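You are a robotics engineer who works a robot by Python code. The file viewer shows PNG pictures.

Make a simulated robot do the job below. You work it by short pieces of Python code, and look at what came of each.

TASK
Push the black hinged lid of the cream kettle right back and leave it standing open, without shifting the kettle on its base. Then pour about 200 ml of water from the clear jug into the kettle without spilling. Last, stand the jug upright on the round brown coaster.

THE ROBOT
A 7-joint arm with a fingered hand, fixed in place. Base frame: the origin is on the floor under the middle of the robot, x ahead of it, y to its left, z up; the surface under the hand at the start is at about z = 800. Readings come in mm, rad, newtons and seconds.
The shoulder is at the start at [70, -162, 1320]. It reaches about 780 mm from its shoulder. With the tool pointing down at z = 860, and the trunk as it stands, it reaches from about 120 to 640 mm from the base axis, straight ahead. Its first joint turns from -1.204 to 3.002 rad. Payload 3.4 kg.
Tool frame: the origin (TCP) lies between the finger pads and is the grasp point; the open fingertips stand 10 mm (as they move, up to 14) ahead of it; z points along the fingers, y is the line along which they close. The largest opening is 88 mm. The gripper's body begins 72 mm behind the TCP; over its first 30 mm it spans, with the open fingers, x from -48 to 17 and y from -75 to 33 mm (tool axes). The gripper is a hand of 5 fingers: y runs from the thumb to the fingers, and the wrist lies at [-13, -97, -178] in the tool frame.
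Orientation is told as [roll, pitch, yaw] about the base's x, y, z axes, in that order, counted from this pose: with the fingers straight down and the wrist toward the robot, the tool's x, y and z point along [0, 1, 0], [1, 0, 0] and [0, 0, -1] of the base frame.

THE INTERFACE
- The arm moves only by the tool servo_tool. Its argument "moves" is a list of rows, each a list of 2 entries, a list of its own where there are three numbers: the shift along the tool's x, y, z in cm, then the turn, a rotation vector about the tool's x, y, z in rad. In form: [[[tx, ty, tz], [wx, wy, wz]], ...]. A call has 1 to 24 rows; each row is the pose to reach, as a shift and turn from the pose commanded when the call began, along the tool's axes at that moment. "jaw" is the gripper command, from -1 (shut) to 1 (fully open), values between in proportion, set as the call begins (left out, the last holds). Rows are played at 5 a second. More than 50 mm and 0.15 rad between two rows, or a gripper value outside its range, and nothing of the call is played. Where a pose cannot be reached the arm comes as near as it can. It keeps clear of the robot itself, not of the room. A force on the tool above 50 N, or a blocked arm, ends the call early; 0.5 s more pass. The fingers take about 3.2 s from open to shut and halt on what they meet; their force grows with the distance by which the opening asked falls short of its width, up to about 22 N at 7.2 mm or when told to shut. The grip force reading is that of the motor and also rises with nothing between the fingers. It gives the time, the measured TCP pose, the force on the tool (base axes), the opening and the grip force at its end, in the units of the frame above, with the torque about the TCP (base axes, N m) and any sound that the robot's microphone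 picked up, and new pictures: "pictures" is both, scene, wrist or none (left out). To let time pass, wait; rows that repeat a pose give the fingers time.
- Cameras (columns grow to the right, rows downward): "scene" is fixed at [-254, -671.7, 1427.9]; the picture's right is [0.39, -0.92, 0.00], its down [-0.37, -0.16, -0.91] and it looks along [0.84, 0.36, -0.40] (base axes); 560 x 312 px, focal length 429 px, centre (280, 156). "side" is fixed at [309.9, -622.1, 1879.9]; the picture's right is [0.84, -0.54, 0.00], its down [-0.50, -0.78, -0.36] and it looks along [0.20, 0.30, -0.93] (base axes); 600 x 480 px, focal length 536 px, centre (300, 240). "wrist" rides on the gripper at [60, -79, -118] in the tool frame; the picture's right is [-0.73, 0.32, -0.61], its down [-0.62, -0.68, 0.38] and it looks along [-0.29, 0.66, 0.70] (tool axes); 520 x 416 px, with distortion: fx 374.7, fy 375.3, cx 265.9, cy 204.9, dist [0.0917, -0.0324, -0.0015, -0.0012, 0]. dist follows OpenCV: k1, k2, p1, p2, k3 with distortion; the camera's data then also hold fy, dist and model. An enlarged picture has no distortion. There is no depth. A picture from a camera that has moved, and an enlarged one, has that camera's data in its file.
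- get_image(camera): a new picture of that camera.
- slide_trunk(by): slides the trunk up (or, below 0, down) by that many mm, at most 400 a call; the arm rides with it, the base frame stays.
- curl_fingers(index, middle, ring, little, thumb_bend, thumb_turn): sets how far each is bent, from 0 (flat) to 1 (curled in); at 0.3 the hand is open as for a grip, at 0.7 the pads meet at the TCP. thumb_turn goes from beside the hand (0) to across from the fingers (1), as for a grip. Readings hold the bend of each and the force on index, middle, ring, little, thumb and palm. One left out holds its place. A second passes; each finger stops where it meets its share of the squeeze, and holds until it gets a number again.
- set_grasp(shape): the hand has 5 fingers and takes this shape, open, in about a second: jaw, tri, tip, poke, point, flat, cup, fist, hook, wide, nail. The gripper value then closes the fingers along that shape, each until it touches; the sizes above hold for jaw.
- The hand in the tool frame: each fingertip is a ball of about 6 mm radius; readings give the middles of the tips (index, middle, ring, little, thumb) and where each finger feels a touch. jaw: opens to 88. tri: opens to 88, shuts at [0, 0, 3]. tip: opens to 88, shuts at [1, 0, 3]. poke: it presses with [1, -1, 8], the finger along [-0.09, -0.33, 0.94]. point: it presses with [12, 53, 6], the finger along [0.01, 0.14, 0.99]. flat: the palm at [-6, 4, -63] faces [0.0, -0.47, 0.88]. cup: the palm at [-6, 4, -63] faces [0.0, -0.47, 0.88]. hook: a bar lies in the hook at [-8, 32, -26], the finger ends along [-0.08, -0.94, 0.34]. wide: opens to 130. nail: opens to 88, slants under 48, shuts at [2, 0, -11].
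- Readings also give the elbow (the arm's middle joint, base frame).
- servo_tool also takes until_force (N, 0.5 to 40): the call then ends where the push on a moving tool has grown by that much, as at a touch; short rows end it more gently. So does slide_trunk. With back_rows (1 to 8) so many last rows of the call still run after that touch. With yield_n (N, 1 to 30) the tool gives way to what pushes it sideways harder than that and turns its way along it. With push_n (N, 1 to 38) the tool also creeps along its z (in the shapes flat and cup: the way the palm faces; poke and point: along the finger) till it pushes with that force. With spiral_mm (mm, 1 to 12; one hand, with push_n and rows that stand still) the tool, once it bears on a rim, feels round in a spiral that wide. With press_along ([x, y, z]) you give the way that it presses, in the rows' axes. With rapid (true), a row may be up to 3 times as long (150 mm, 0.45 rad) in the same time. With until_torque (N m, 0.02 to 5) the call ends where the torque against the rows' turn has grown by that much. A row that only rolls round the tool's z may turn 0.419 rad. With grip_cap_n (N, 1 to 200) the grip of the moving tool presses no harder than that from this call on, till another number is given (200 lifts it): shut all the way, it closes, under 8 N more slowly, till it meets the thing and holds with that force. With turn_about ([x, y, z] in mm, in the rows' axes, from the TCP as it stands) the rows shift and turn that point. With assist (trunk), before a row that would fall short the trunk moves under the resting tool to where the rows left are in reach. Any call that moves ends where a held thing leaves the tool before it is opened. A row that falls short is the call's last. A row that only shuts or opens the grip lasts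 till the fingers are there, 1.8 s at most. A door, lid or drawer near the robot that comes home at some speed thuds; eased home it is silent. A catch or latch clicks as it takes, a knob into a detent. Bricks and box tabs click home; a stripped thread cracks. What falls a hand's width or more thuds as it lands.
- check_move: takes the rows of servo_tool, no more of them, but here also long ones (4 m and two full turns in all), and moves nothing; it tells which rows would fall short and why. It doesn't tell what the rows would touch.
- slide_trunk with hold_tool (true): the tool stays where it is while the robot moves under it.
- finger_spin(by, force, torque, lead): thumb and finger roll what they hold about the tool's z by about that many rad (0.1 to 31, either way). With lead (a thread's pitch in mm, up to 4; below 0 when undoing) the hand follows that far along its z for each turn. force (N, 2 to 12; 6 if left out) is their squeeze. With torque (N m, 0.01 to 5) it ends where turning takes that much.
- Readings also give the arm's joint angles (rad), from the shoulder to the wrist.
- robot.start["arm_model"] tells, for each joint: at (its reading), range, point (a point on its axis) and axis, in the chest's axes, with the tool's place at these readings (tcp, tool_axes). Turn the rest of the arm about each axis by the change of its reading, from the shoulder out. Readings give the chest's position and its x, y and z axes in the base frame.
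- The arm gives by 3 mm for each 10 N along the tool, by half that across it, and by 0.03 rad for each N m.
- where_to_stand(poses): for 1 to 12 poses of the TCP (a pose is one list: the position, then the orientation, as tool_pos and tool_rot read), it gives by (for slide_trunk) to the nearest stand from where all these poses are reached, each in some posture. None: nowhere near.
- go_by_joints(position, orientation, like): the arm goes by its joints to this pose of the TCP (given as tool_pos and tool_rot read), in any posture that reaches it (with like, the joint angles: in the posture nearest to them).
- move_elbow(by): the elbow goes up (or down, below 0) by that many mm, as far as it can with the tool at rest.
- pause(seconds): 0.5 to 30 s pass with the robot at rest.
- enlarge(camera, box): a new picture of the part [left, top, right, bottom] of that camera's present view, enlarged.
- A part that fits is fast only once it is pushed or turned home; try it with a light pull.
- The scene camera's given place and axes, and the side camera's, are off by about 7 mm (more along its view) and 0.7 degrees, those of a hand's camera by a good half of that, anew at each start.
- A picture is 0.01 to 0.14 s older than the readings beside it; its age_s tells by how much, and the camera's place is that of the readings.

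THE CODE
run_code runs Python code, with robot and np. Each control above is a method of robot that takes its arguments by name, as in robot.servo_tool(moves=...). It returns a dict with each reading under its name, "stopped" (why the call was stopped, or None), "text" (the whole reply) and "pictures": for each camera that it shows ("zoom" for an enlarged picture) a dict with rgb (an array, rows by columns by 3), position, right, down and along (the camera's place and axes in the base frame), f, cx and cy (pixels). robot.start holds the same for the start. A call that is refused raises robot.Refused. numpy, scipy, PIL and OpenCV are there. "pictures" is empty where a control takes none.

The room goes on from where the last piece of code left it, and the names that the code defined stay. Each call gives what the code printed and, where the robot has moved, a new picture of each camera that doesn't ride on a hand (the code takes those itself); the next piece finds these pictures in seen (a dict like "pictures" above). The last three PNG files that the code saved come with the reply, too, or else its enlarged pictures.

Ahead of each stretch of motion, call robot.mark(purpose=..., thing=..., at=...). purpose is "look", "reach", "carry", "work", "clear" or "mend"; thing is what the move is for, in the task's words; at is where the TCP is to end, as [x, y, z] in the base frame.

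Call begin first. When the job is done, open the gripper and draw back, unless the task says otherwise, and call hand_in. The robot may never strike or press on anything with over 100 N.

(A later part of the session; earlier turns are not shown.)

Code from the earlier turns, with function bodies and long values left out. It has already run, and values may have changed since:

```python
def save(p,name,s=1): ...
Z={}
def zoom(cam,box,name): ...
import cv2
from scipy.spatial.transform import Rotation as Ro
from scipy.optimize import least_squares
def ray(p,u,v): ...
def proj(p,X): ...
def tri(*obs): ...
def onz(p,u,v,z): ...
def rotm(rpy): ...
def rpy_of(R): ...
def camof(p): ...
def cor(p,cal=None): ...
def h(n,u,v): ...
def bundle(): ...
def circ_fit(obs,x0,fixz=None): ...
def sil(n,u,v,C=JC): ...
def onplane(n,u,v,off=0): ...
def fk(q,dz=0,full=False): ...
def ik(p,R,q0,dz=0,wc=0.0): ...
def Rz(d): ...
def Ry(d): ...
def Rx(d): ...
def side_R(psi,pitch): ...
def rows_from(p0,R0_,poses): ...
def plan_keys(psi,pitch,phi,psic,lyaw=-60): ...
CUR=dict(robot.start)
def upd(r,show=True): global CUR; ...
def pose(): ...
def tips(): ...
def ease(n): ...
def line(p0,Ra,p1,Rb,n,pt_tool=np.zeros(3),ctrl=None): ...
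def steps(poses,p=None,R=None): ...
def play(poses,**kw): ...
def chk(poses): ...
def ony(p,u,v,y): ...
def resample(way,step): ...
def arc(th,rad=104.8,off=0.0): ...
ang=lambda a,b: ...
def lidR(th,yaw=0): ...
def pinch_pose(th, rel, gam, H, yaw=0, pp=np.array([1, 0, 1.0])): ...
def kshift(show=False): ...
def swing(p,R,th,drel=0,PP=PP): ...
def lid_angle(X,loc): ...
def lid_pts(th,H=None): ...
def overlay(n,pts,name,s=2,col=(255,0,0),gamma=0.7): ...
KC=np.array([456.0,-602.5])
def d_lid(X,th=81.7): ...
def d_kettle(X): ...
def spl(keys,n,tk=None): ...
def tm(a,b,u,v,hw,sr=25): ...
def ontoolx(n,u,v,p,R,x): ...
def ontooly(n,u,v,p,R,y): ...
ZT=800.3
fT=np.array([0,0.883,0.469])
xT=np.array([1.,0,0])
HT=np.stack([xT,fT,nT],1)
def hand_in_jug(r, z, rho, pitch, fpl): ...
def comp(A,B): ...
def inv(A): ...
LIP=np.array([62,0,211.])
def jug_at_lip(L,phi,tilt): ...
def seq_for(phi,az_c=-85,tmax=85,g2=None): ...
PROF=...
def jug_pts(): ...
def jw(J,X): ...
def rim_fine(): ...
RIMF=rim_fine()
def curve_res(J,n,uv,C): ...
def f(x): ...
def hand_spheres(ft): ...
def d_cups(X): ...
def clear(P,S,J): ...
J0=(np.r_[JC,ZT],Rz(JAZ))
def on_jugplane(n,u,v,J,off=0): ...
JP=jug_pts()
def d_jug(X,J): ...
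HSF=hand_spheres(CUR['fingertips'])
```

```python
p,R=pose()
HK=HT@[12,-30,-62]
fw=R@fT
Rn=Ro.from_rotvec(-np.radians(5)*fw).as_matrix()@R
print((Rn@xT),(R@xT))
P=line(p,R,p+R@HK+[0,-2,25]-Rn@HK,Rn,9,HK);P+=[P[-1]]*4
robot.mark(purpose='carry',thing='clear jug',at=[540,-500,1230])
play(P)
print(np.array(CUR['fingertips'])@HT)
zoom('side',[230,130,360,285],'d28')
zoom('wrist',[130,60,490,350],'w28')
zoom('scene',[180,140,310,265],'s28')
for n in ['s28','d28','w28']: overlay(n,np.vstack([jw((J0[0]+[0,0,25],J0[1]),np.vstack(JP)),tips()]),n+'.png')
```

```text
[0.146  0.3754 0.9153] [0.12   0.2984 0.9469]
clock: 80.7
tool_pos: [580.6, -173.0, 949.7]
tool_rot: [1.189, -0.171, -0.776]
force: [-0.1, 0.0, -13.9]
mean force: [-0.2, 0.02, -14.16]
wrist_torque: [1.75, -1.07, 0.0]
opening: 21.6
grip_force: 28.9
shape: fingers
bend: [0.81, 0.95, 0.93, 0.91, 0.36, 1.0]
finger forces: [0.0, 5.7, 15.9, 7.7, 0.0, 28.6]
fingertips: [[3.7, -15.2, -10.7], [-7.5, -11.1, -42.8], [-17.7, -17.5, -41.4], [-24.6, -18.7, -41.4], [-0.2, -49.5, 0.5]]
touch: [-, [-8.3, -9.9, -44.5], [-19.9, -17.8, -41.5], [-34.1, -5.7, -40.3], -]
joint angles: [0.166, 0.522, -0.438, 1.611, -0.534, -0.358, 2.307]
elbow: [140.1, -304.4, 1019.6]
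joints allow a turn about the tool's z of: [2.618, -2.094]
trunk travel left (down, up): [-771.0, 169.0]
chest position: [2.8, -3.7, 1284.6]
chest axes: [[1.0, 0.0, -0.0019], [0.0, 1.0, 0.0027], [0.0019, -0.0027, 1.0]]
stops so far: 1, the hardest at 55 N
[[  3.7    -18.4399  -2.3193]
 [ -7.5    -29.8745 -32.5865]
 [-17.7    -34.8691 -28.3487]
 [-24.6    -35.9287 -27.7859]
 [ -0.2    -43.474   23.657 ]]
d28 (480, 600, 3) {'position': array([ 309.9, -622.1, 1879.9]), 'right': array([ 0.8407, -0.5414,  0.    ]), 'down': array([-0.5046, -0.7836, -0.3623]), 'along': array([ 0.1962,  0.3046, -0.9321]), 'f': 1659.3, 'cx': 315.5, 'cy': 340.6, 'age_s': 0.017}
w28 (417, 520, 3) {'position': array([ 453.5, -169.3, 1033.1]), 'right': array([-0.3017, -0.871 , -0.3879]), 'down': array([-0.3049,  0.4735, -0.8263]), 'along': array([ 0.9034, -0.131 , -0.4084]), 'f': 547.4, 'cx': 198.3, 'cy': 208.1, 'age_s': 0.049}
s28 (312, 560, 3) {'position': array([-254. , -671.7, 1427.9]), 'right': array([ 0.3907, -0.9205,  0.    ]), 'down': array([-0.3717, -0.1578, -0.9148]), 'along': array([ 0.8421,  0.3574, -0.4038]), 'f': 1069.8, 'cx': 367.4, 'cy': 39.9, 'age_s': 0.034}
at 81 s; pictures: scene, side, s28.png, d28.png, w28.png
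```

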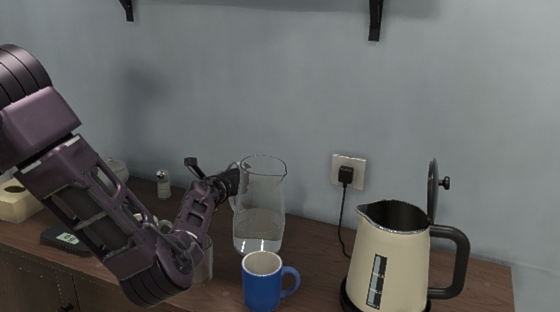

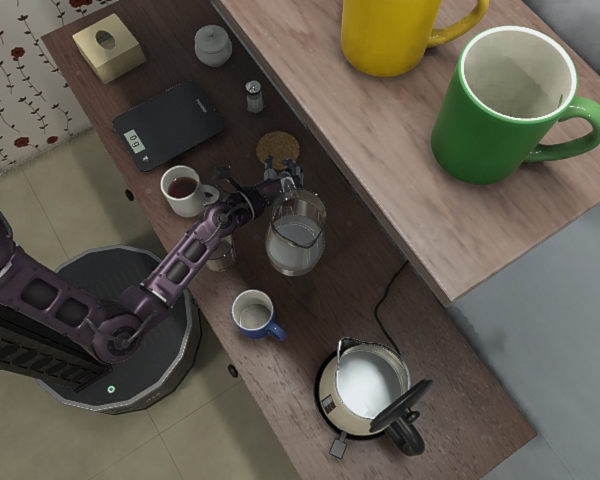

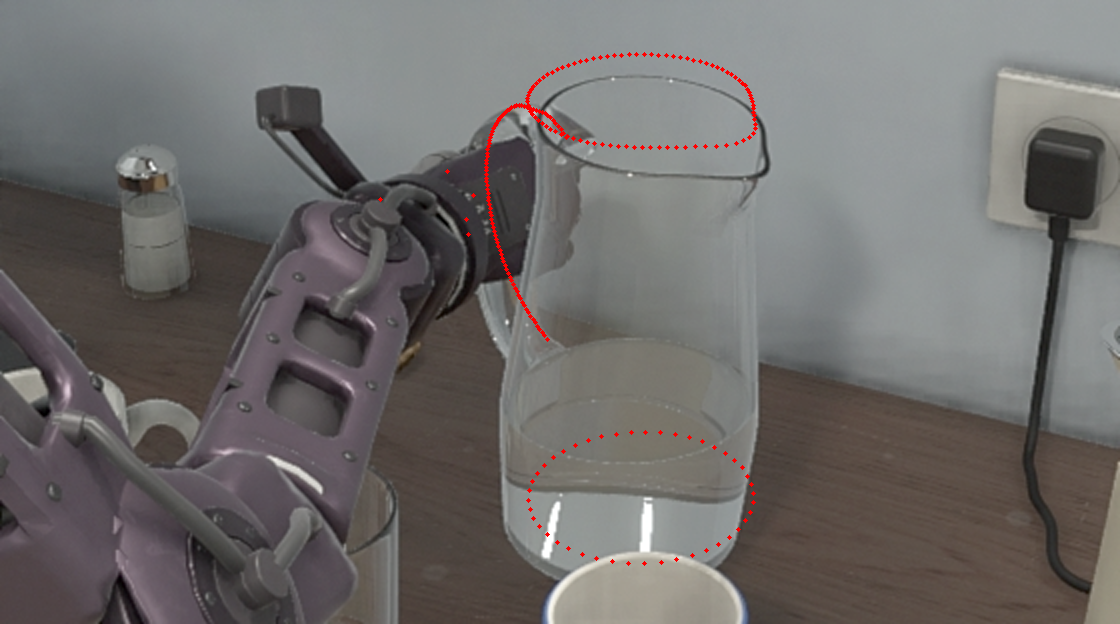

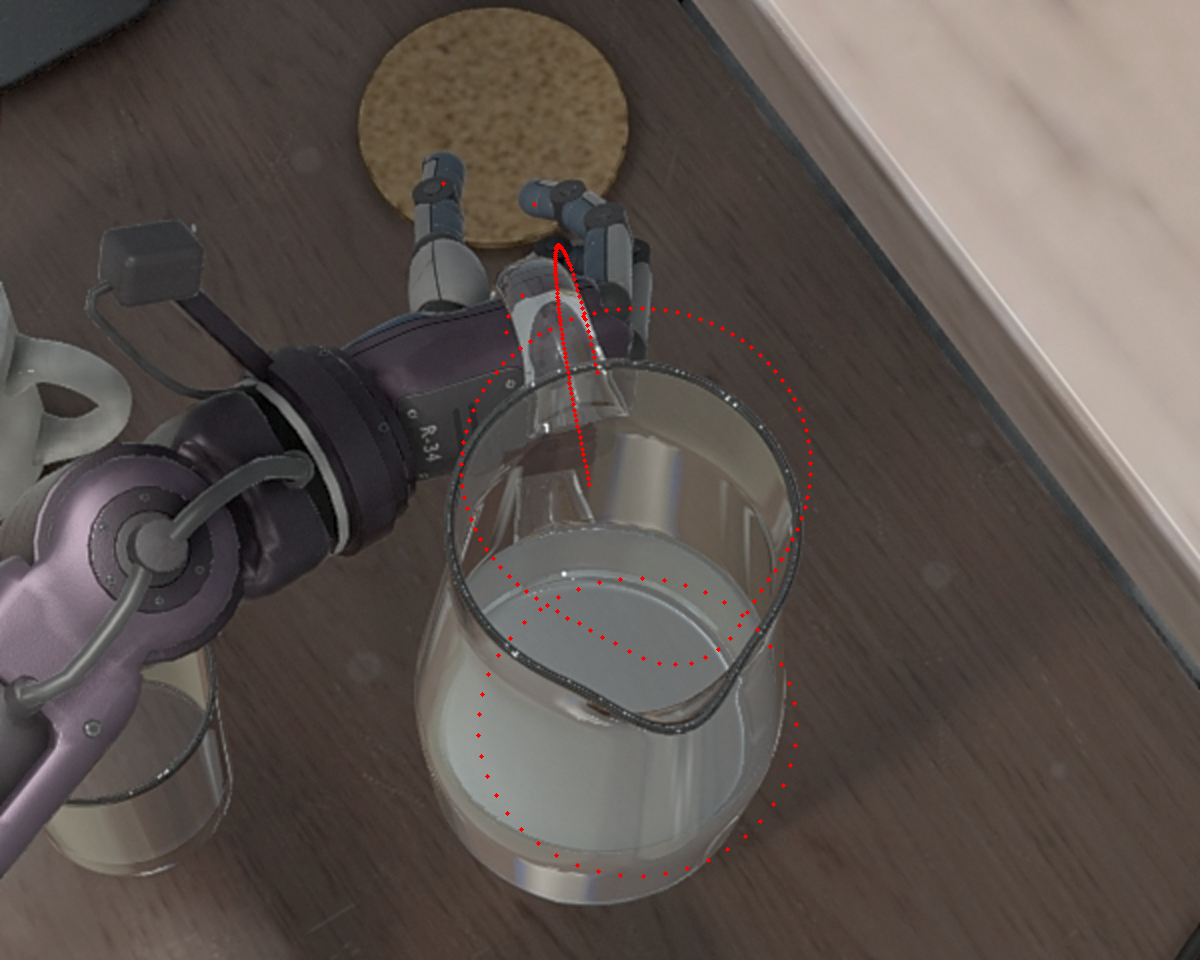

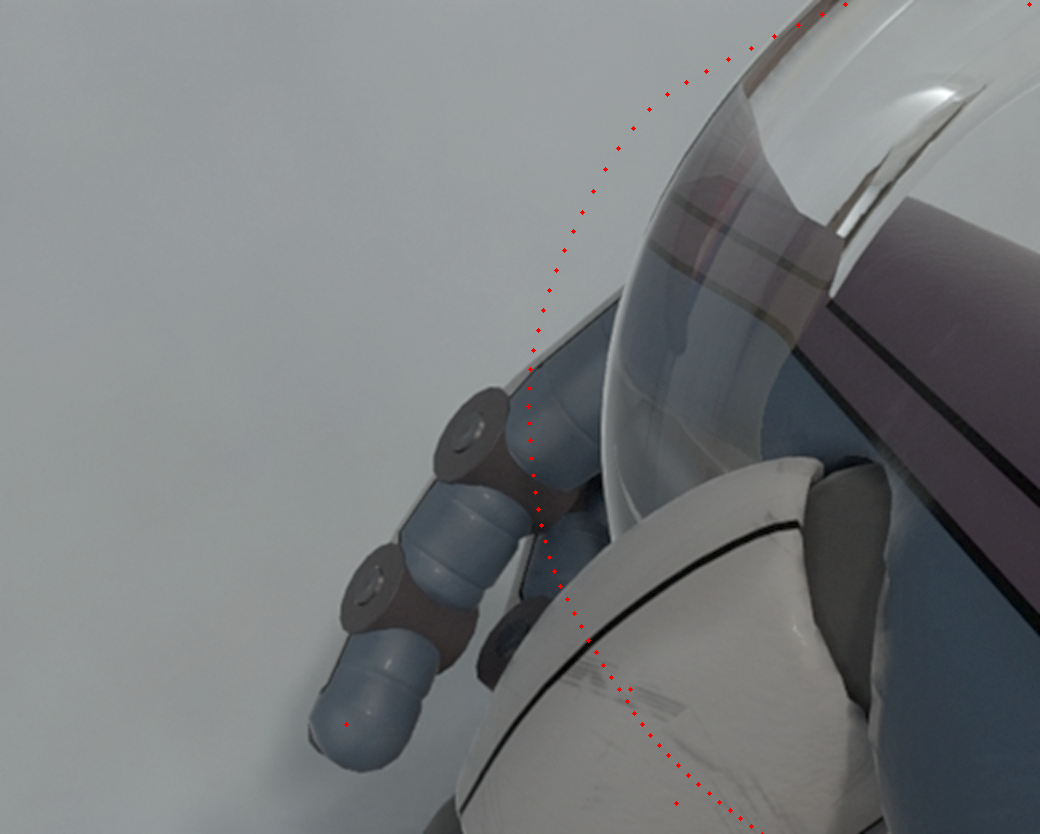

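```python
def fit_jug(obs,Jg,sil_obs=(),prior=0.02):
    def mk(x):
        R=Ro.from_rotvec(x[3:]/100).as_matrix()@Jg[1];c=Jg[0]+Jg[1]@[0,0,211]+x[:3]
        return c-R@[0,0,211],R
    zs=np.linspace(0,211,212);rs=np.interp(zs,*PROF.T)
    def res(x):
        J=mk(x);r=sum([curve_res(J,n,[(u/2,v/2) for u,v in uv],RIMF) for n,uv in obs],[])
        for n,uv in sil_obs:
            for u,v in uv:
                o,d=ray(cor(n),u/2,v/2);o=J[1].T@(o-J[0]);d=J[1].T@d
                t0=-(o-[0,0,100])@d;X=o+np.outer(t0+np.arange(-140,140,1.),d)
                r.append(np.min(np.maximum(np.hypot(X[:,0],X[:,1])-np.interp(X[:,2],zs,rs),np.maximum(-X[:,2]+.8,X[:,2]-211))))
        return np.r_[r,prior*x]
    s=least_squares(res,np.zeros(6),diff_step=None,x_scale=1.0,loss='soft_l1');print('res',s.fun[:-6].round(1))
    return mk(s.x)
def desc(J):
    ax=J[1][:,2];tilt=np.degrees(np.arccos(ax[2]));az=np.degrees(np.arctan2(ax[1],ax[0]))
    g=J[1].T@[0,0,-1.];off=np.degrees(np.arctan2(g[1],g[0]))
    print('base',J[0].round(1),'tilt %.1f toward %.0f; off-spout %.0f; spout az %.0f'%(tilt,az,off,np.degrees(np.arctan2(J[1][1,0],J[1][0,0]))),'lip',jw(J,LIP).round(1),'lowest',jw(J,JP[1])[:,2].min().round(1))
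def rel(J):
    G=comp(inv(J),pose());M=G[1]@HT
    hk=G[0]+M@[10,-30,-67.3]
    print('hand in jug: r %.1f y %.1f z %.1f rho %.1f pitch %.1f yaw %.1f'%(-hk[0],hk[1],hk[2]+ZT,np.degrees(np.arctan2(-M[0,0],M[2,0])),np.degrees(np.arcsin(-M[2,1])),np.degrees(np.arctan2(-M[0,1],M[1,1]))))
    return G
J1=fit_jug([('d28',[(451,510),(470,430),(520,385),(610,363),(680,375),(730,400),(780,455),(798,530),(785,590),(760,635),(730,690),(705,722),(675,730),(635,718),(580,685),(515,653),(465,590)]),('s28',[(539,118),(560,93),(630,76),(700,85),(750,112),(766,150),(760,175),(700,177),(640,174),(580,158)])],(J0[0]+[-10,0,15],Rz(-103)@Ry(5)),[('s28',[(502,420),(504,520),(515,330),(759,400),(750,500),(757,300),(530,560),(720,570)]),('d28',[(415,690),(440,790),(520,885),(600,904),(690,878),(770,770)])])
desc(J1);G1=rel(J1)
for n in ['s28','d28']: overlay(n,jw(J1,np.vstack(JP)),n+'.png')
# volume model
def make_vox(wall=3.0,base=7.0):
    g=np.arange(-60,60.1,2.);zz=np.arange(base+1,211,2.)
    X,Y,Zz=np.meshgrid(g,g,zz,indexing='ij');m=np.hypot(X,Y)<np.interp(Zz,*PROF.T)-wall
    return np.stack([X[m],Y[m],Zz[m]],1)
VX=make_vox()
print('V0',(VX[:,2]<69.3).sum()*8/1000,'cap',len(VX)*8/1000)
for t in range(62,86,2):
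    up=np.array([-np.sin(np.radians(t)),0,np.cos(np.radians(t))])
    hs=[max(np.array([62,0,211.])@up,np.array([46,0,180.])@up),np.array([47.5,0,211.])@up]
    print(t,[round((VX@up<h_).sum()*8/1000) for h_ in hs])
F=np.array(CUR['mean force']);T=np.array(CUR['wrist_torque']);print('CoM xy',pose()[0][:2]+1000*np.array([T[1],-T[0]])/-F[2], jw(J1,np.array([0,0,65.])))
```

```text
res [ 0.5 -2.2 -1.7  0.1  0.7  0.4 -0.2 -0.   0.   0.4  0.1 -1.2 -0.8  0.4  1.2 -0.4  0.2  0.2  0.1 -0.7 -0.2  1.   1.1 -0.6  0.2  0.3  1.  -0.   1.8 -0.7 -0.2
  1.8  0.1 -0.3  1.3  0.7 -0.8 -0.3 -0.2  0.6  0.1]
base [ 504.4 -292.   820.3] tilt 3.8 toward -71; off-spout 35; spout az -107 lip [ 491.2 -364.4 1027.5] lowest 818.2
hand in jug: r 88.2 y 1.5 z 962.4 rho 26.9 pitch -1.0 yaw -2.1
V0 594.008 cap 1705.424
62 [785, 1008]
64 [715, 936]
66 [652, 856]
68 [589, 774]
70 [528, 691]
72 [467, 610]
74 [410, 530]
76 [350, 453]
78 [299, 376]
80 [247, 305]
82 [199, 238]
84 [153, 175]
CoM xy [ 505.035  -296.5876] [ 505.8133 -296.012   885.1694]
at 81 s; pictures: s28.png, d28.png
```

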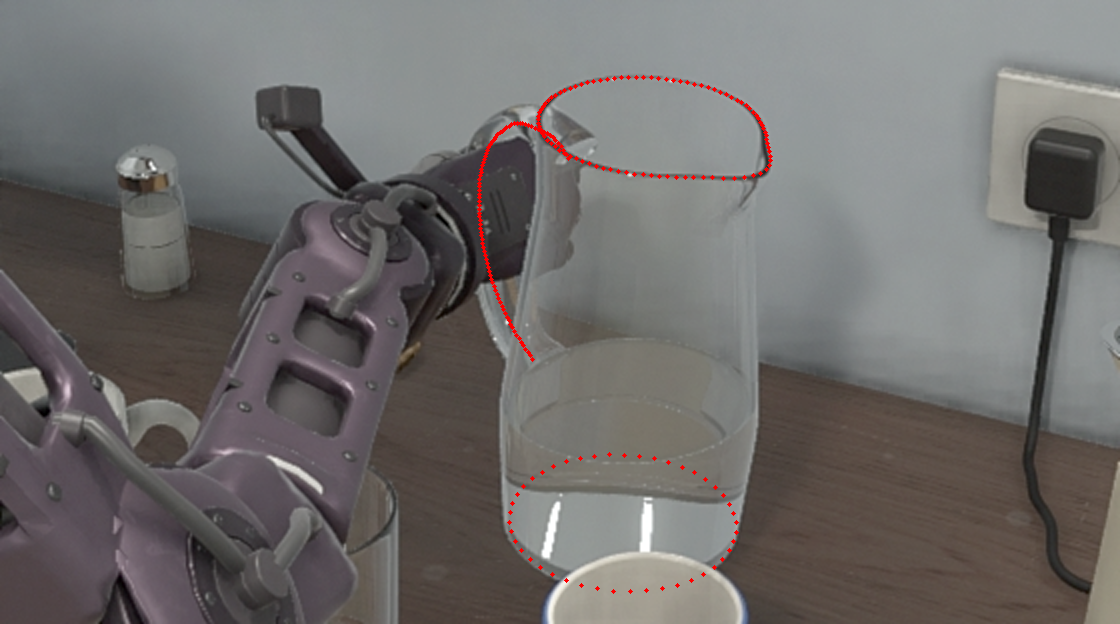

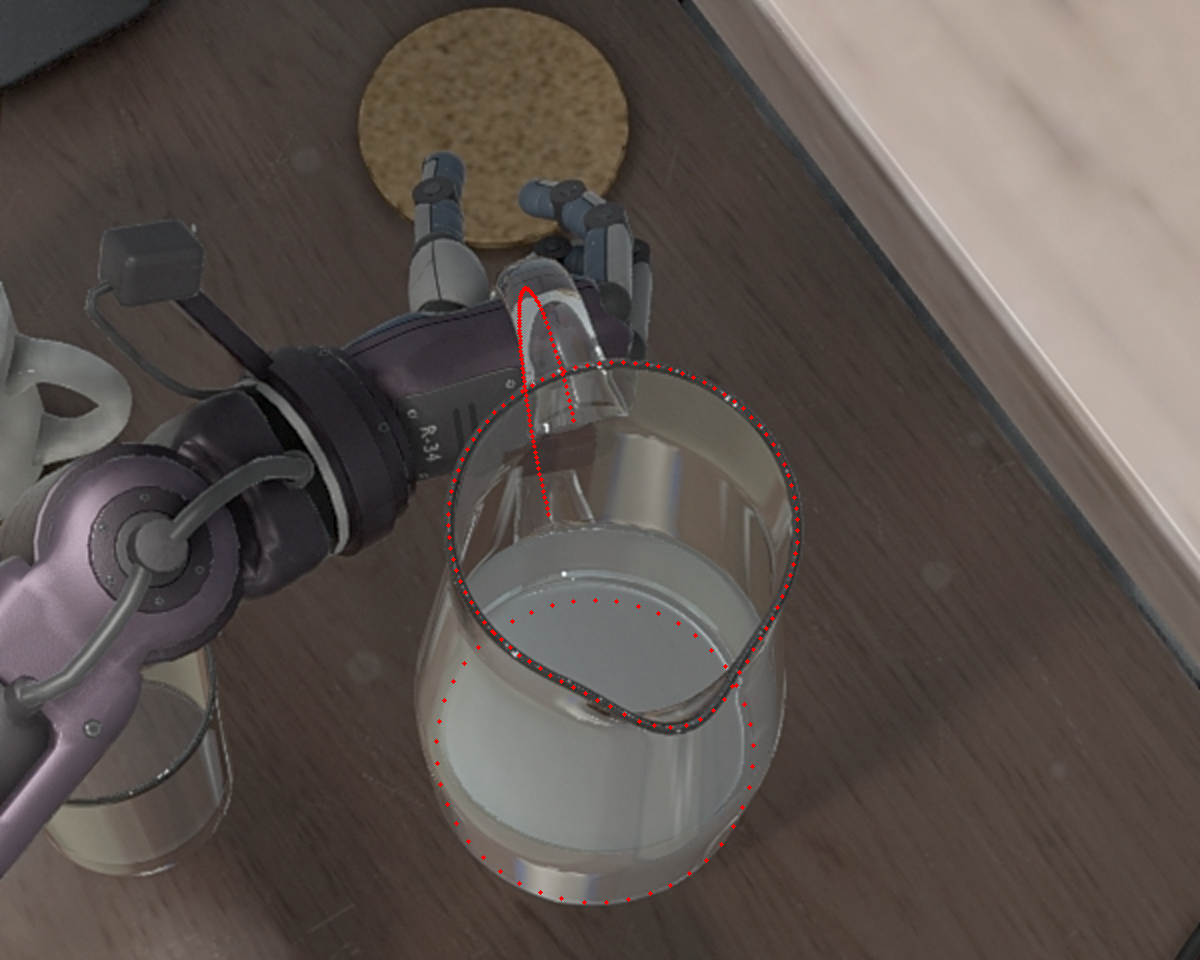

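```python
PHI=-125
a_=np.radians(np.arange(0,360,15));JS=np.vstack([np.stack([r*np.cos(a_),r*np.sin(a_),0*a_+z],1) for z,r in PROF]+[JP[0][::2],JP[2][::4]])
def jclear(J):
    X=jw(J,JS)
    dplug=np.linalg.norm(np.maximum(np.abs(X-[680,-450,955])-[25,24,45],0),axis=1)
    return [X[:,2].min()-ZT,d_kettle(X).min(),d_lid(X).min(),d_cups(X).min(),690-X[:,0].max(),dplug.min()]
def lipat(back,z): return np.r_[KC,z]-Rz(PHI)@[back,0,0]
JA=jug_at_lip(lipat(52,1055),PHI,54)
JPATH=line(*J1,*JA,24,LIP,ctrl=np.array([492,-440,1062]))
P=[comp(J,G1) for J in JPATH]
C=np.array([jclear(J) for J in JPATH]);print(C.min(0).round(),steps(P));Ch=clear(P,HSF[-4:],J1)[:,2];print(Ch.min())
G2=hand_in_jug(90,957,2,-1,-30)
rest=[comp(jug_at_lip(lipat(25,1040),PHI,66),G2),comp(jug_at_lip(lipat(20,1035),PHI,80),G2),comp(JA,G2),comp((J1[0]+[20,50,30],J1[1]),G1)]
ok=chk(P[1::2]+rest)
if ok and C.min()>15 and Ch.min()>15:
    play(P)
    JE=comp(pose(),inv(G1));desc(JE)
    F=np.array(CUR['force']);T=np.array(CUR['wrist_torque']);print('CoM xy',pose()[0][:2]+1000*np.array([T[1],-T[0]])/14.16)
    zoom('side',[270,200,450,420],'d29')
    zoom('wrist',[130,60,490,350],'w29')
    zoom('scene',[260,100,460,260],'s29')
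    for n in ['s29','d29','w29']: overlay(n,jw(JE,np.vstack(JP)),n+'.png')
```

```text
[17. 43. 76. 61. 37.  7.] (np.float64(21.65239771859678), 0.059126106853280534)
46.35877155949083
every row is in reach
fingertips at the last pose, as now bent (base frame): [[583.0, -117.0, 984.0], [563.0, -143.0, 987.0], [557.0, -143.0, 976.0], [556.0, -144.0, 969.0], [568.0, -87.0, 971.0]]
at 81 s; pictures: scene, side
```

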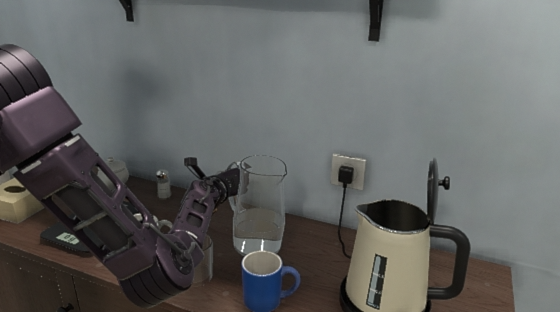

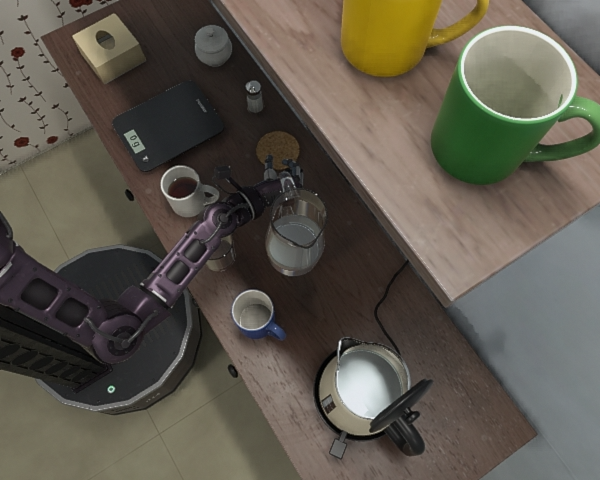

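```python
print('plug cord root',tri((cor('sj2'),1019/2,205/2),(cor('wh'),238/2,337/2)),'plug corner',tri((cor('sj2'),1050/2,182/2),(cor('wh'),305/2,350/2)))
PHI=-118
JA=jug_at_lip(lipat(48,1055),PHI,54)
JPATH=line(*J1,*JA,24,LIP,ctrl=np.array([485,-440,1062]))
P=[comp(J,G1) for J in JPATH]
C=np.array([jclear(J) for J in JPATH]);print(C.min(0).round(),steps(P));Ch=clear(P,HSF[-4:],J1)[:,2];print(Ch.min())
rest=[comp(jug_at_lip(lipat(25,1040),PHI,66),G2),comp(jug_at_lip(lipat(20,1035),PHI,80),G2),comp(JA,G2),comp((J1[0]+[20,50,30],J1[1]),G1)]
ok=chk(P[1::2]+rest)
if ok and C.min()>15 and Ch.min()>15:
    robot.mark(purpose='carry',thing='clear jug',at=P[-1][0].round().tolist())
    play(P)
    JE=comp(pose(),inv(G1));desc(JE)
    T=np.array(CUR['wrist_torque']);print('CoM xy',pose()[0][:2]+1000*np.array([T[1],-T[0]])/14.16)
    zoom('side',[270,200,450,420],'d29')
    zoom('wrist',[130,60,490,350],'w29')
    zoom('scene',[260,100,460,260],'s29')
    for n in ['s29','d29','w29']: overlay(n,jw(JE,np.vstack(JP)),n+'.png')
```

```text
plug cord root (array([ 676.1, -448.6,  924.5]), [0.9, 0.9]) plug corner (array([ 671.3, -463.4,  942.6]), [0.2, 0.2])
[17. 41. 80. 61. 64. 38.] (np.float64(20.757891663965772), 0.05699110410332132)
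46.40094094275378
every row is in reach
fingertips at the last pose, as now bent (base frame): [[583.0, -117.0, 984.0], [563.0, -143.0, 987.0], [557.0, -143.0, 976.0], [556.0, -144.0, 969.0], [568.0, -87.0, 971.0]]
clock: 86.4
tool_pos: [599.7, -407.7, 1167.0]
tool_rot: [1.987, 0.227, -0.978]
force: [0.4, -0.2, -14.4]
wrist_torque: [0.59, -0.89, 0.05]
opening: 21.6
grip_force: 8.9
shape: fingers
bend: [0.81, 0.98, 0.95, 0.94, 0.36, 1.0]
finger forces: [0.0, 2.4, 0.1, 0.3, 0.1, 14.5]
fingertips: [[3.7, -15.2, -10.7], [-8.4, -10.1, -44.4], [-18.0, -16.3, -46.0], [-23.7, -19.4, -46.9], [-0.2, -49.5, 0.5]]
touch: [-, [-8.6, -8.0, -48.6], -, [-40.1, 3.1, -52.6], -]
joint angles: [0.218, 0.672, 0.117, 1.571, 0.265, -0.115, 2.375]
elbow: [152.1, -356.4, 1057.8]
joints allow a turn about the tool's z of: [0.698, -1.396]
trunk travel left (down, up): [-772.0, 168.0]
chest position: [2.4, -4.9, 1285.5]
chest axes: [[1.0, 0.0, -0.0024], [0.0, 1.0, 0.0038], [0.0024, -0.0038, 1.0]]
stops so far: 1, the hardest at 55 N
base [ 577.8 -378.2  979. ] tilt 53.8 toward -119; off-spout -0; spout az -118 lip [ 478.5 -559.8 1053.5] lowest 936.4
CoM xy [ 536.8469 -449.3667]
d29 (480, 600, 3) {'position': array([ 309.9, -622.1, 1879.9]), 'right': array([ 0.8407, -0.5414,  0.    ]), 'down': array([-0.5046, -0.7836, -0.3623]), 'along': array([ 0.1962,  0.3046, -0.9321]), 'f': 1169.0, 'cx': 169.1, 'cy': 87.3, 'age_s': 0.017}
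w29 (417, 520, 3) {'position': array([ 449.3, -419.8, 1191.4]), 'right': array([-0.1567, -0.2369, -0.9588]), 'down': array([ 0.0741,  0.9653, -0.2506]), 'along': array([ 0.9848, -0.1104, -0.1338]), 'f': 547.4, 'cx': 198.3, 'cy': 208.1, 'age_s': 0.05}
s29 (312, 560, 3) {'position': array([-254. , -671.7, 1427.9]), 'right': array([ 0.3907, -0.9205,  0.    ]), 'down': array([-0.3717, -0.1578, -0.9148]), 'along': array([ 0.8421,  0.3574, -0.4038]), 'f': 835.8, 'cx': 124.0, 'cy': 109.2, 'age_s': 0.035}
at 86 s; pictures: scene, side, s29.png, d29.png, w29.png
```

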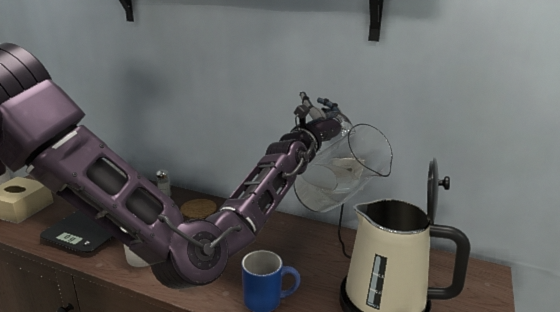

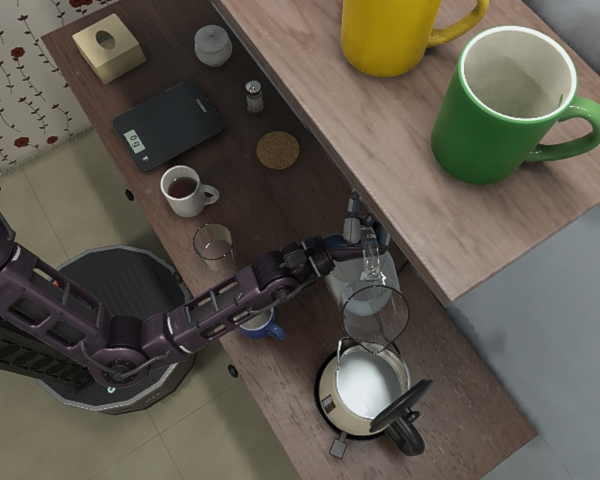

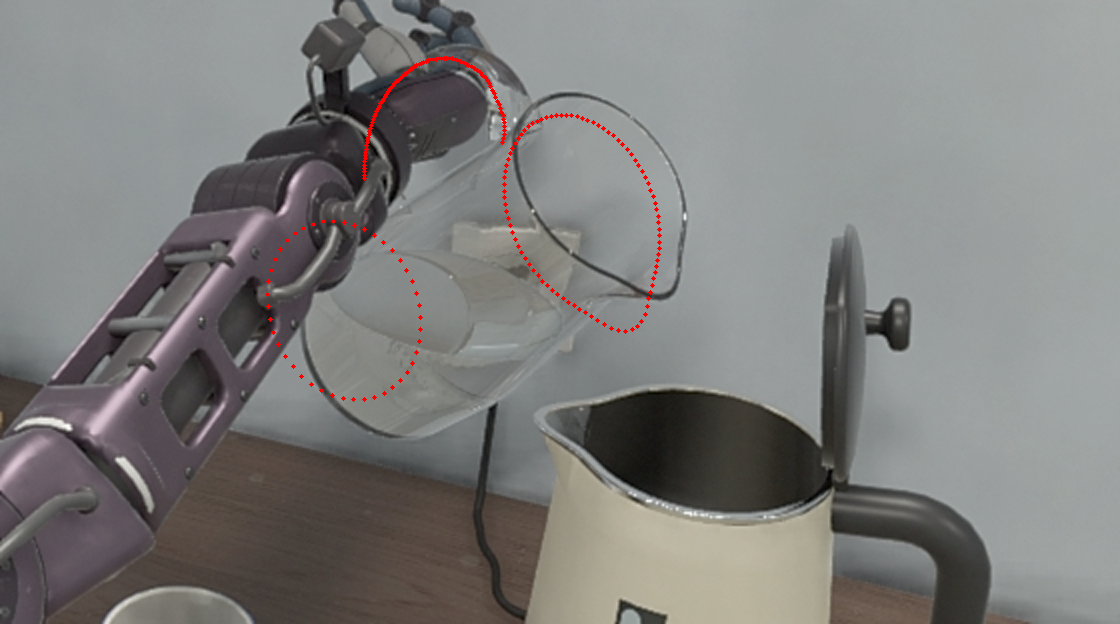

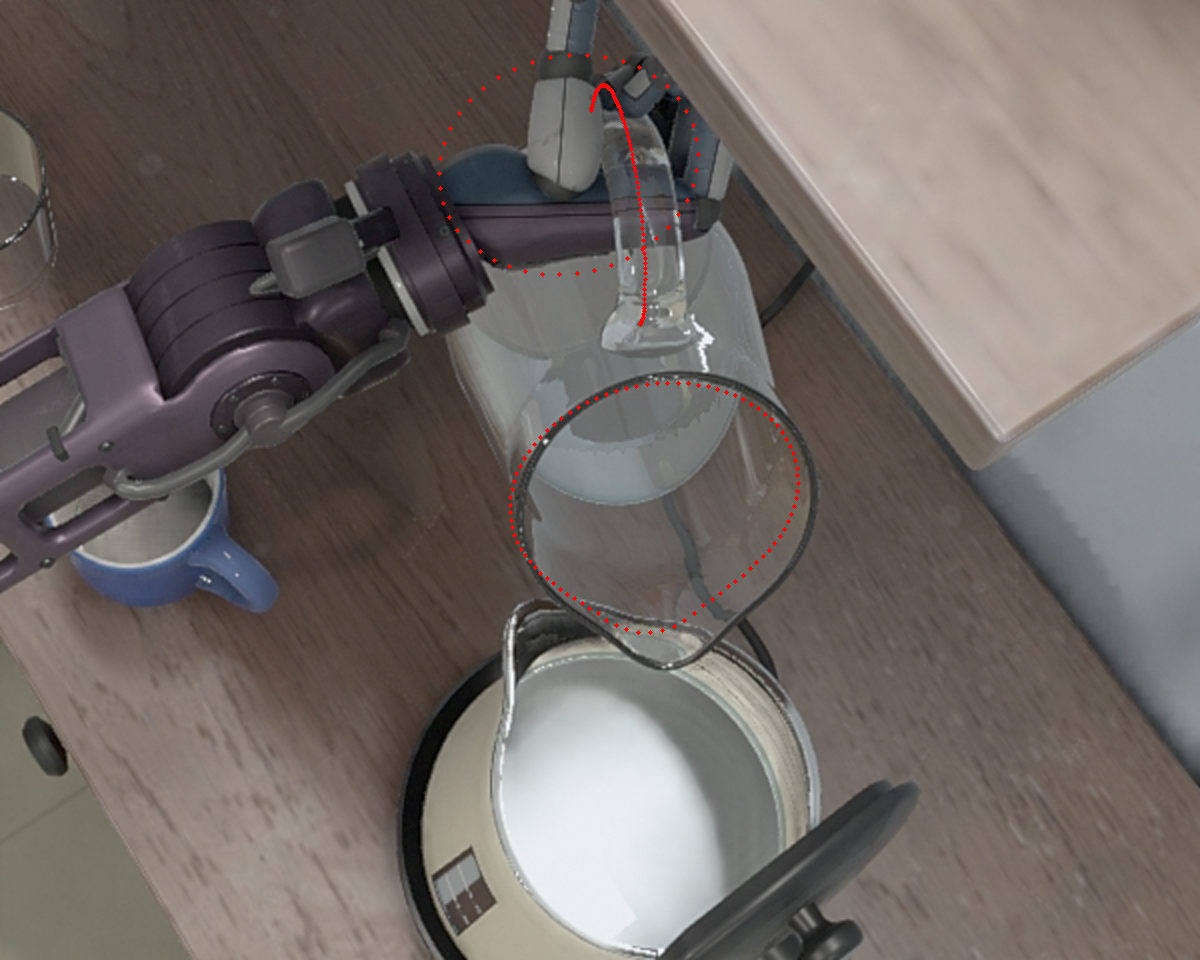

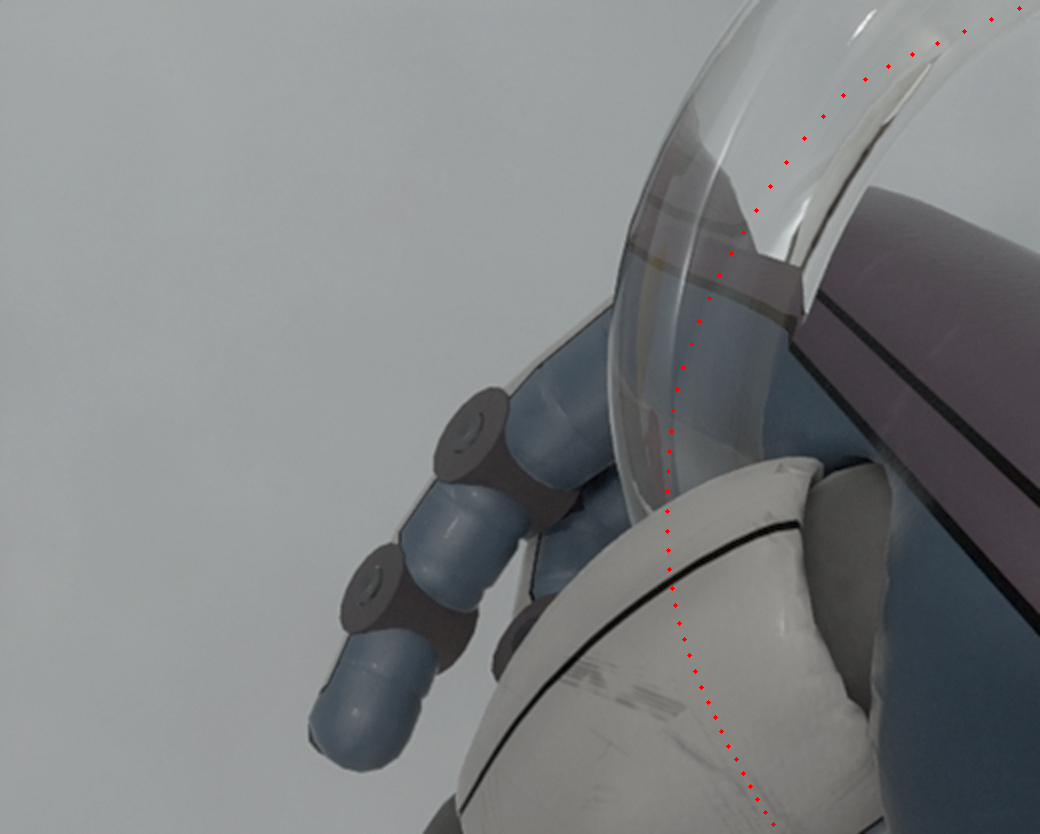

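```python
J2=fit_jug([('d29',[(519,510),(545,440),(600,393),(660,376),(730,383),(790,425),(814,490),(800,545),(760,598),(720,637),(690,660),(668,666),(640,657),(600,627),(545,583)]),('s29',[(514,150),(530,108),(570,94),(620,108),(665,155),(685,215),(679,265),(672,292),(655,296),(620,282),(570,252),(533,213)])],JE,[('s29',[(400,205),(470,163),(450,424),(510,385),(304,340),(330,395),(385,434)]),('d29',[(460,385),(490,445),(745,270),(770,365)])])
desc(J2);G2=rel(J2);print(np.round(jclear(J2)))
def auto_rim(J,names,sr=10,it=3):
    from scipy.ndimage import map_coordinates,gaussian_filter
    for k in range(it):
        obs=[]
        for n in names:
            g=gaussian_filter(cv2.cvtColor(Z[n]['rgb'],cv2.COLOR_RGB2GRAY).astype(float),0.7)
            uv=proj(cor(n),jw(J,RIMF));l=[]
            for i in list(range(0,1440,36))+[690,705,735,750]:
                t=uv[(i+4)%1440]-uv[i-4];t/=np.linalg.norm(t);nn=np.array([-t[1],t[0]])
                ss=np.arange(-sr-3,sr+3.1,.5);prof=np.mean([map_coordinates(g,(uv[i]+np.outer(ss,nn)+t*o).T[::-1],order=1) for o in (-1.5,0,1.5)],0)
                sc=(np.minimum(prof[:-12],prof[12:])-prof[6:-6])/(prof[6:-6]+20);j=sc.argmax()
                if sc[j]>0.08: l.append(tuple(2*(uv[i]+ss[6+j]*nn)))
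            obs.append((n,l))
        import io,contextlib
        with contextlib.redirect_stdout(io.StringIO()): J=fit_jug(obs,J)
        sr=max(3,sr/2)
    r=np.array(sum([curve_res(J,n,[(u/2,v/2) for u,v in uv],RIMF) for n,uv in obs],[]));print('auto n',len(r),'med',np.median(np.abs(r)).round(2))
    return J
desc(auto_rim(J2,['s29','d29'],5))
for n in ['s29','d29']: overlay(n,jw(J2,np.vstack(JP)),n+'.png')
```

```text
res [-0.1  0.1 -0.1  0.2 -0.  -0.  -0.1  0.6  0.4  0.4  0.2 -0.2  0.9  1.3  0.6  0.1  0.1  0.5 -0.9 -0.4 -0.5  0.5 -0.3  0.1 -0.4  0.3 -0.2 -1.8 -2.8  0.1 -2.2
 -1.3 -1.9 -0.6  1.1  0.4 -1.  -0.4]
base [ 563.1 -407.8  967.1] tilt 43.2 toward -119; off-spout -1; spout az -117 lip [ 472.9 -574.7 1078.4] lowest 931.2
hand in jug: r 89.1 y 1.9 z 961.8 rho 16.3 pitch -0.6 yaw -3.3
[129.  35.  67. 123.  76.  41.]
auto n 84 med 0.22
base [ 563.  -407.4  967.7] tilt 43.4 toward -119; off-spout -0; spout az -118 lip [ 472.2 -574.3 1078.5] lowest 931.8
at 86 s; pictures: s29.png, d29.png
```

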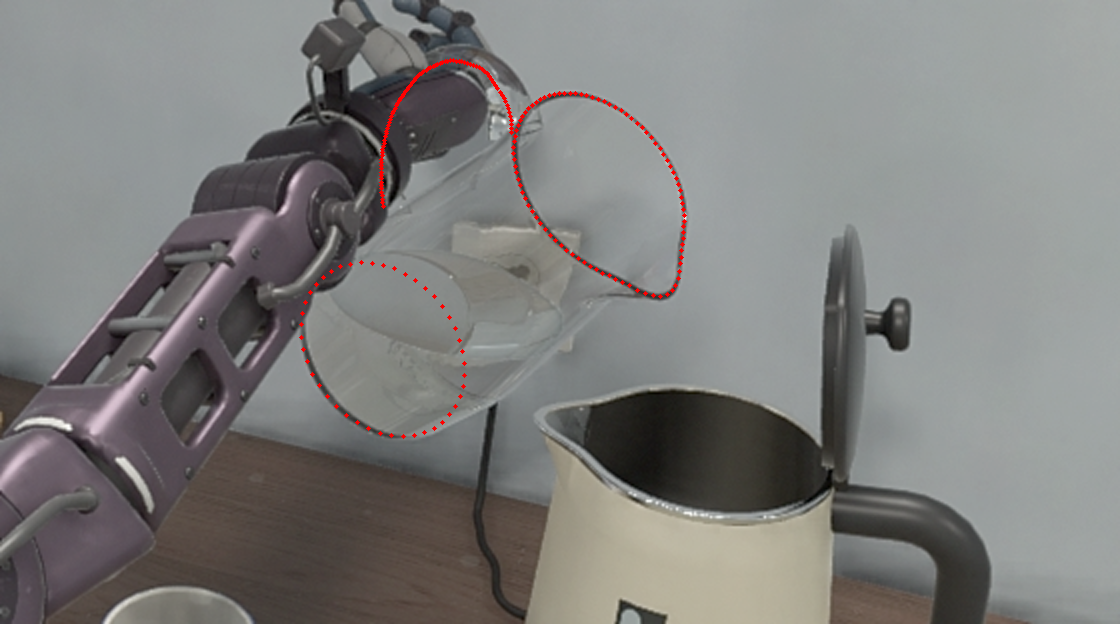

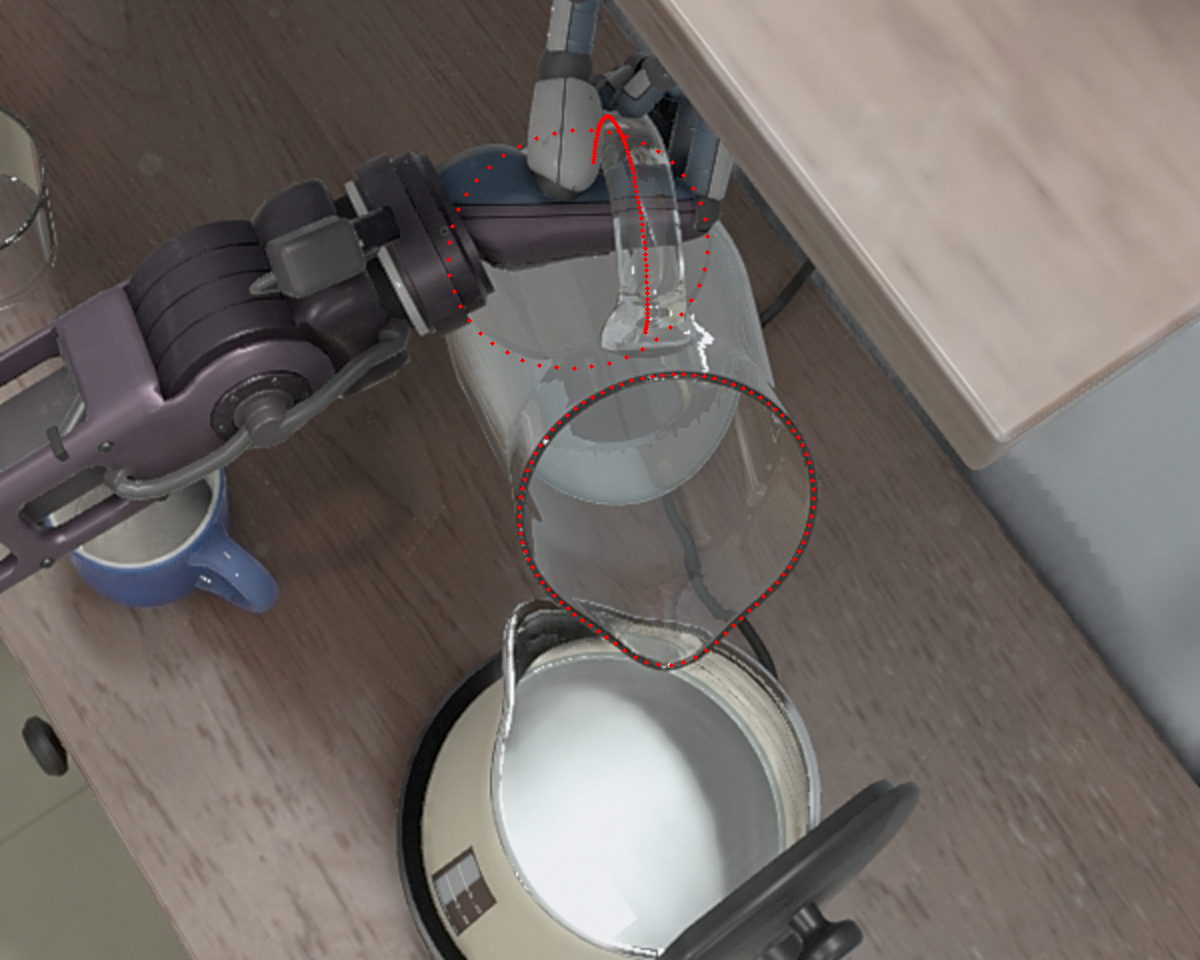

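```python
def settle(G,d):
    # jug un-tilts by d degrees in the hand, about the hook point
    c=np.array([-95,0,158.]);M=Ry(d);return c+M@(G[0]-c),M@G[1]
def look(tag,G,sr=14):
    JE=comp(pose(),inv(G))
    import io,contextlib
    with contextlib.redirect_stdout(io.StringIO()):
        zoom('side',[290,250,450,420],'d'+tag);zoom('scene',[270,105,460,245],'s'+tag);zoom('scene',[330,250,430,312],'g'+tag)
    best=None
    from scipy.ndimage import map_coordinates,gaussian_filter
    E={}
    for n in ('d'+tag,'s'+tag):
        g=cv2.cvtColor(Z[n]['rgb'],cv2.COLOR_RGB2GRAY).astype(np.uint8)
        E[n]=gaussian_filter(np.minimum(cv2.morphologyEx(g,cv2.MORPH_BLACKHAT,np.ones((7,7),np.uint8)),40).astype(float),1.5)
    for d in np.arange(-25,25.1,0.5):
        J=comp(pose(),inv(settle(G,d)))
        sc=sum(map_coordinates(E[n],proj(cor(n),jw(J,JP[0])).T[::-1],order=1).mean() for n in E)
        if best is None or sc>best[0]: best=(sc,d,J)
    print('settled',best[1]);J=auto_rim(best[2],list(E),6);desc(J);Gn=rel(J);print(np.round(jclear(J)))
    for n in E: overlay(n,jw(J,np.vstack(JP))[::3],n+'.png',gamma=0.85)
    save(Z['g'+tag],'g'+tag+'.png',2)
    return J,Gn
JB=jug_at_lip(lipat(24,1045),PHI,64)
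JPATH=line(*J2,*JB,14,LIP)
P=[comp(J,G2) for J in JPATH]
for d in (0,8,16): 
    Jx=comp(P[-1],inv(settle(G2,d)));desc(Jx);print(np.round(jclear(Jx)))
C=np.array([jclear(comp(a,inv(settle(G2,d*(i+1)/14)))) for i,a in enumerate(P) for d in (0,16)])
Gw=settle(G2,16)
rest=[comp(jug_at_lip(lipat(22,1042),PHI,66),Gw),comp(jug_at_lip(lipat(20,1038),PHI,80),Gw),comp(JA,Gw),comp((J1[0]+[20,50,30],J1[1]),G1)]
if chk(P+rest) and C.min()>12:
    robot.mark(purpose='work',thing='water from the clear jug into the kettle',at=comp(jug_at_lip(lipat(20,1038),PHI,76),Gw)[0].round().tolist())
    play(P)
    J3,G3=look('30',G2)
```

```text
base [ 569.1 -389.9 1008.2] tilt 64.0 toward -118; off-spout 0; spout az -118 lip [ 467.3 -581.3 1045. ] lowest 960.5
[159.  26.  56. 143.  72.  40.]
base [ 558.5 -409.7  995.8] tilt 56.0 toward -118; off-spout 0; spout az -118 lip [ 460.1 -594.8 1062.4] lowest 951.9
[150.  23.  45. 133.  81.  47.]
base [ 547.2 -430.9  986.6] tilt 48.0 toward -118; off-spout 0; spout az -118 lip [ 454.1 -606.  1081.7] lowest 947.5
[146.  18.  34. 125.  92.  57.]
every row is in reach
fingertips at the last pose, as now bent (base frame): [[579.0, -116.0, 987.0], [557.0, -145.0, 991.0], [551.0, -145.0, 981.0], [547.0, -146.0, 975.0], [563.0, -87.0, 974.0]]
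clock: 90.0
tool_pos: [573.1, -453.5, 1204.7]
tool_rot: [2.323, 0.398, -0.869]
force: [0.5, 0.7, -14.6]
wrist_torque: [0.17, -0.69, -0.01]
opening: 21.6
grip_force: 9.8
shape: fingers
bend: [0.81, 1.0, 0.97, 0.97, 0.36, 1.0]
finger forces: [0.0, 2.5, 0.1, 1.1, 0.0, 16.0]
fingertips: [[3.7, -15.2, -10.7], [-8.6, -6.7, -47.7], [-17.1, -14.2, -48.1], [-23.3, -18.0, -50.9], [-0.2, -49.5, 0.5]]
touch: [-, [-7.7, -4.0, -52.0], -, [-40.3, 7.2, -60.6], -]
joint angles: [0.197, 0.646, 0.257, 1.593, 0.442, -0.089, 2.51]
elbow: [143.8, -355.8, 1053.6]
joints allow a turn about the tool's z of: [0.524, -1.571]
trunk travel left (down, up): [-772.0, 168.0]
chest position: [2.2, -4.9, 1285.5]
chest axes: [[1.0, 0.0, -0.0022], [0.0, 1.0, 0.0038], [0.0022, -0.0038, 1.0]]
stops so far: 1, the hardest at 55 N
settled 10.5
auto n 87 med 0.27
base [ 550.5 -413.3  995.1] tilt 53.1 toward -116; off-spout 1; spout az -118 lip [ 459.3 -597.9 1072.3] lowest 952.9
hand in jug: r 88.2 y 0.8 z 962.7 rho 5.4 pitch -1.4 yaw -3.3
[151.  25.  42. 128.  88.  54.]
at 90 s; pictures: scene, side, d30.png, s30.png, g30.png
```

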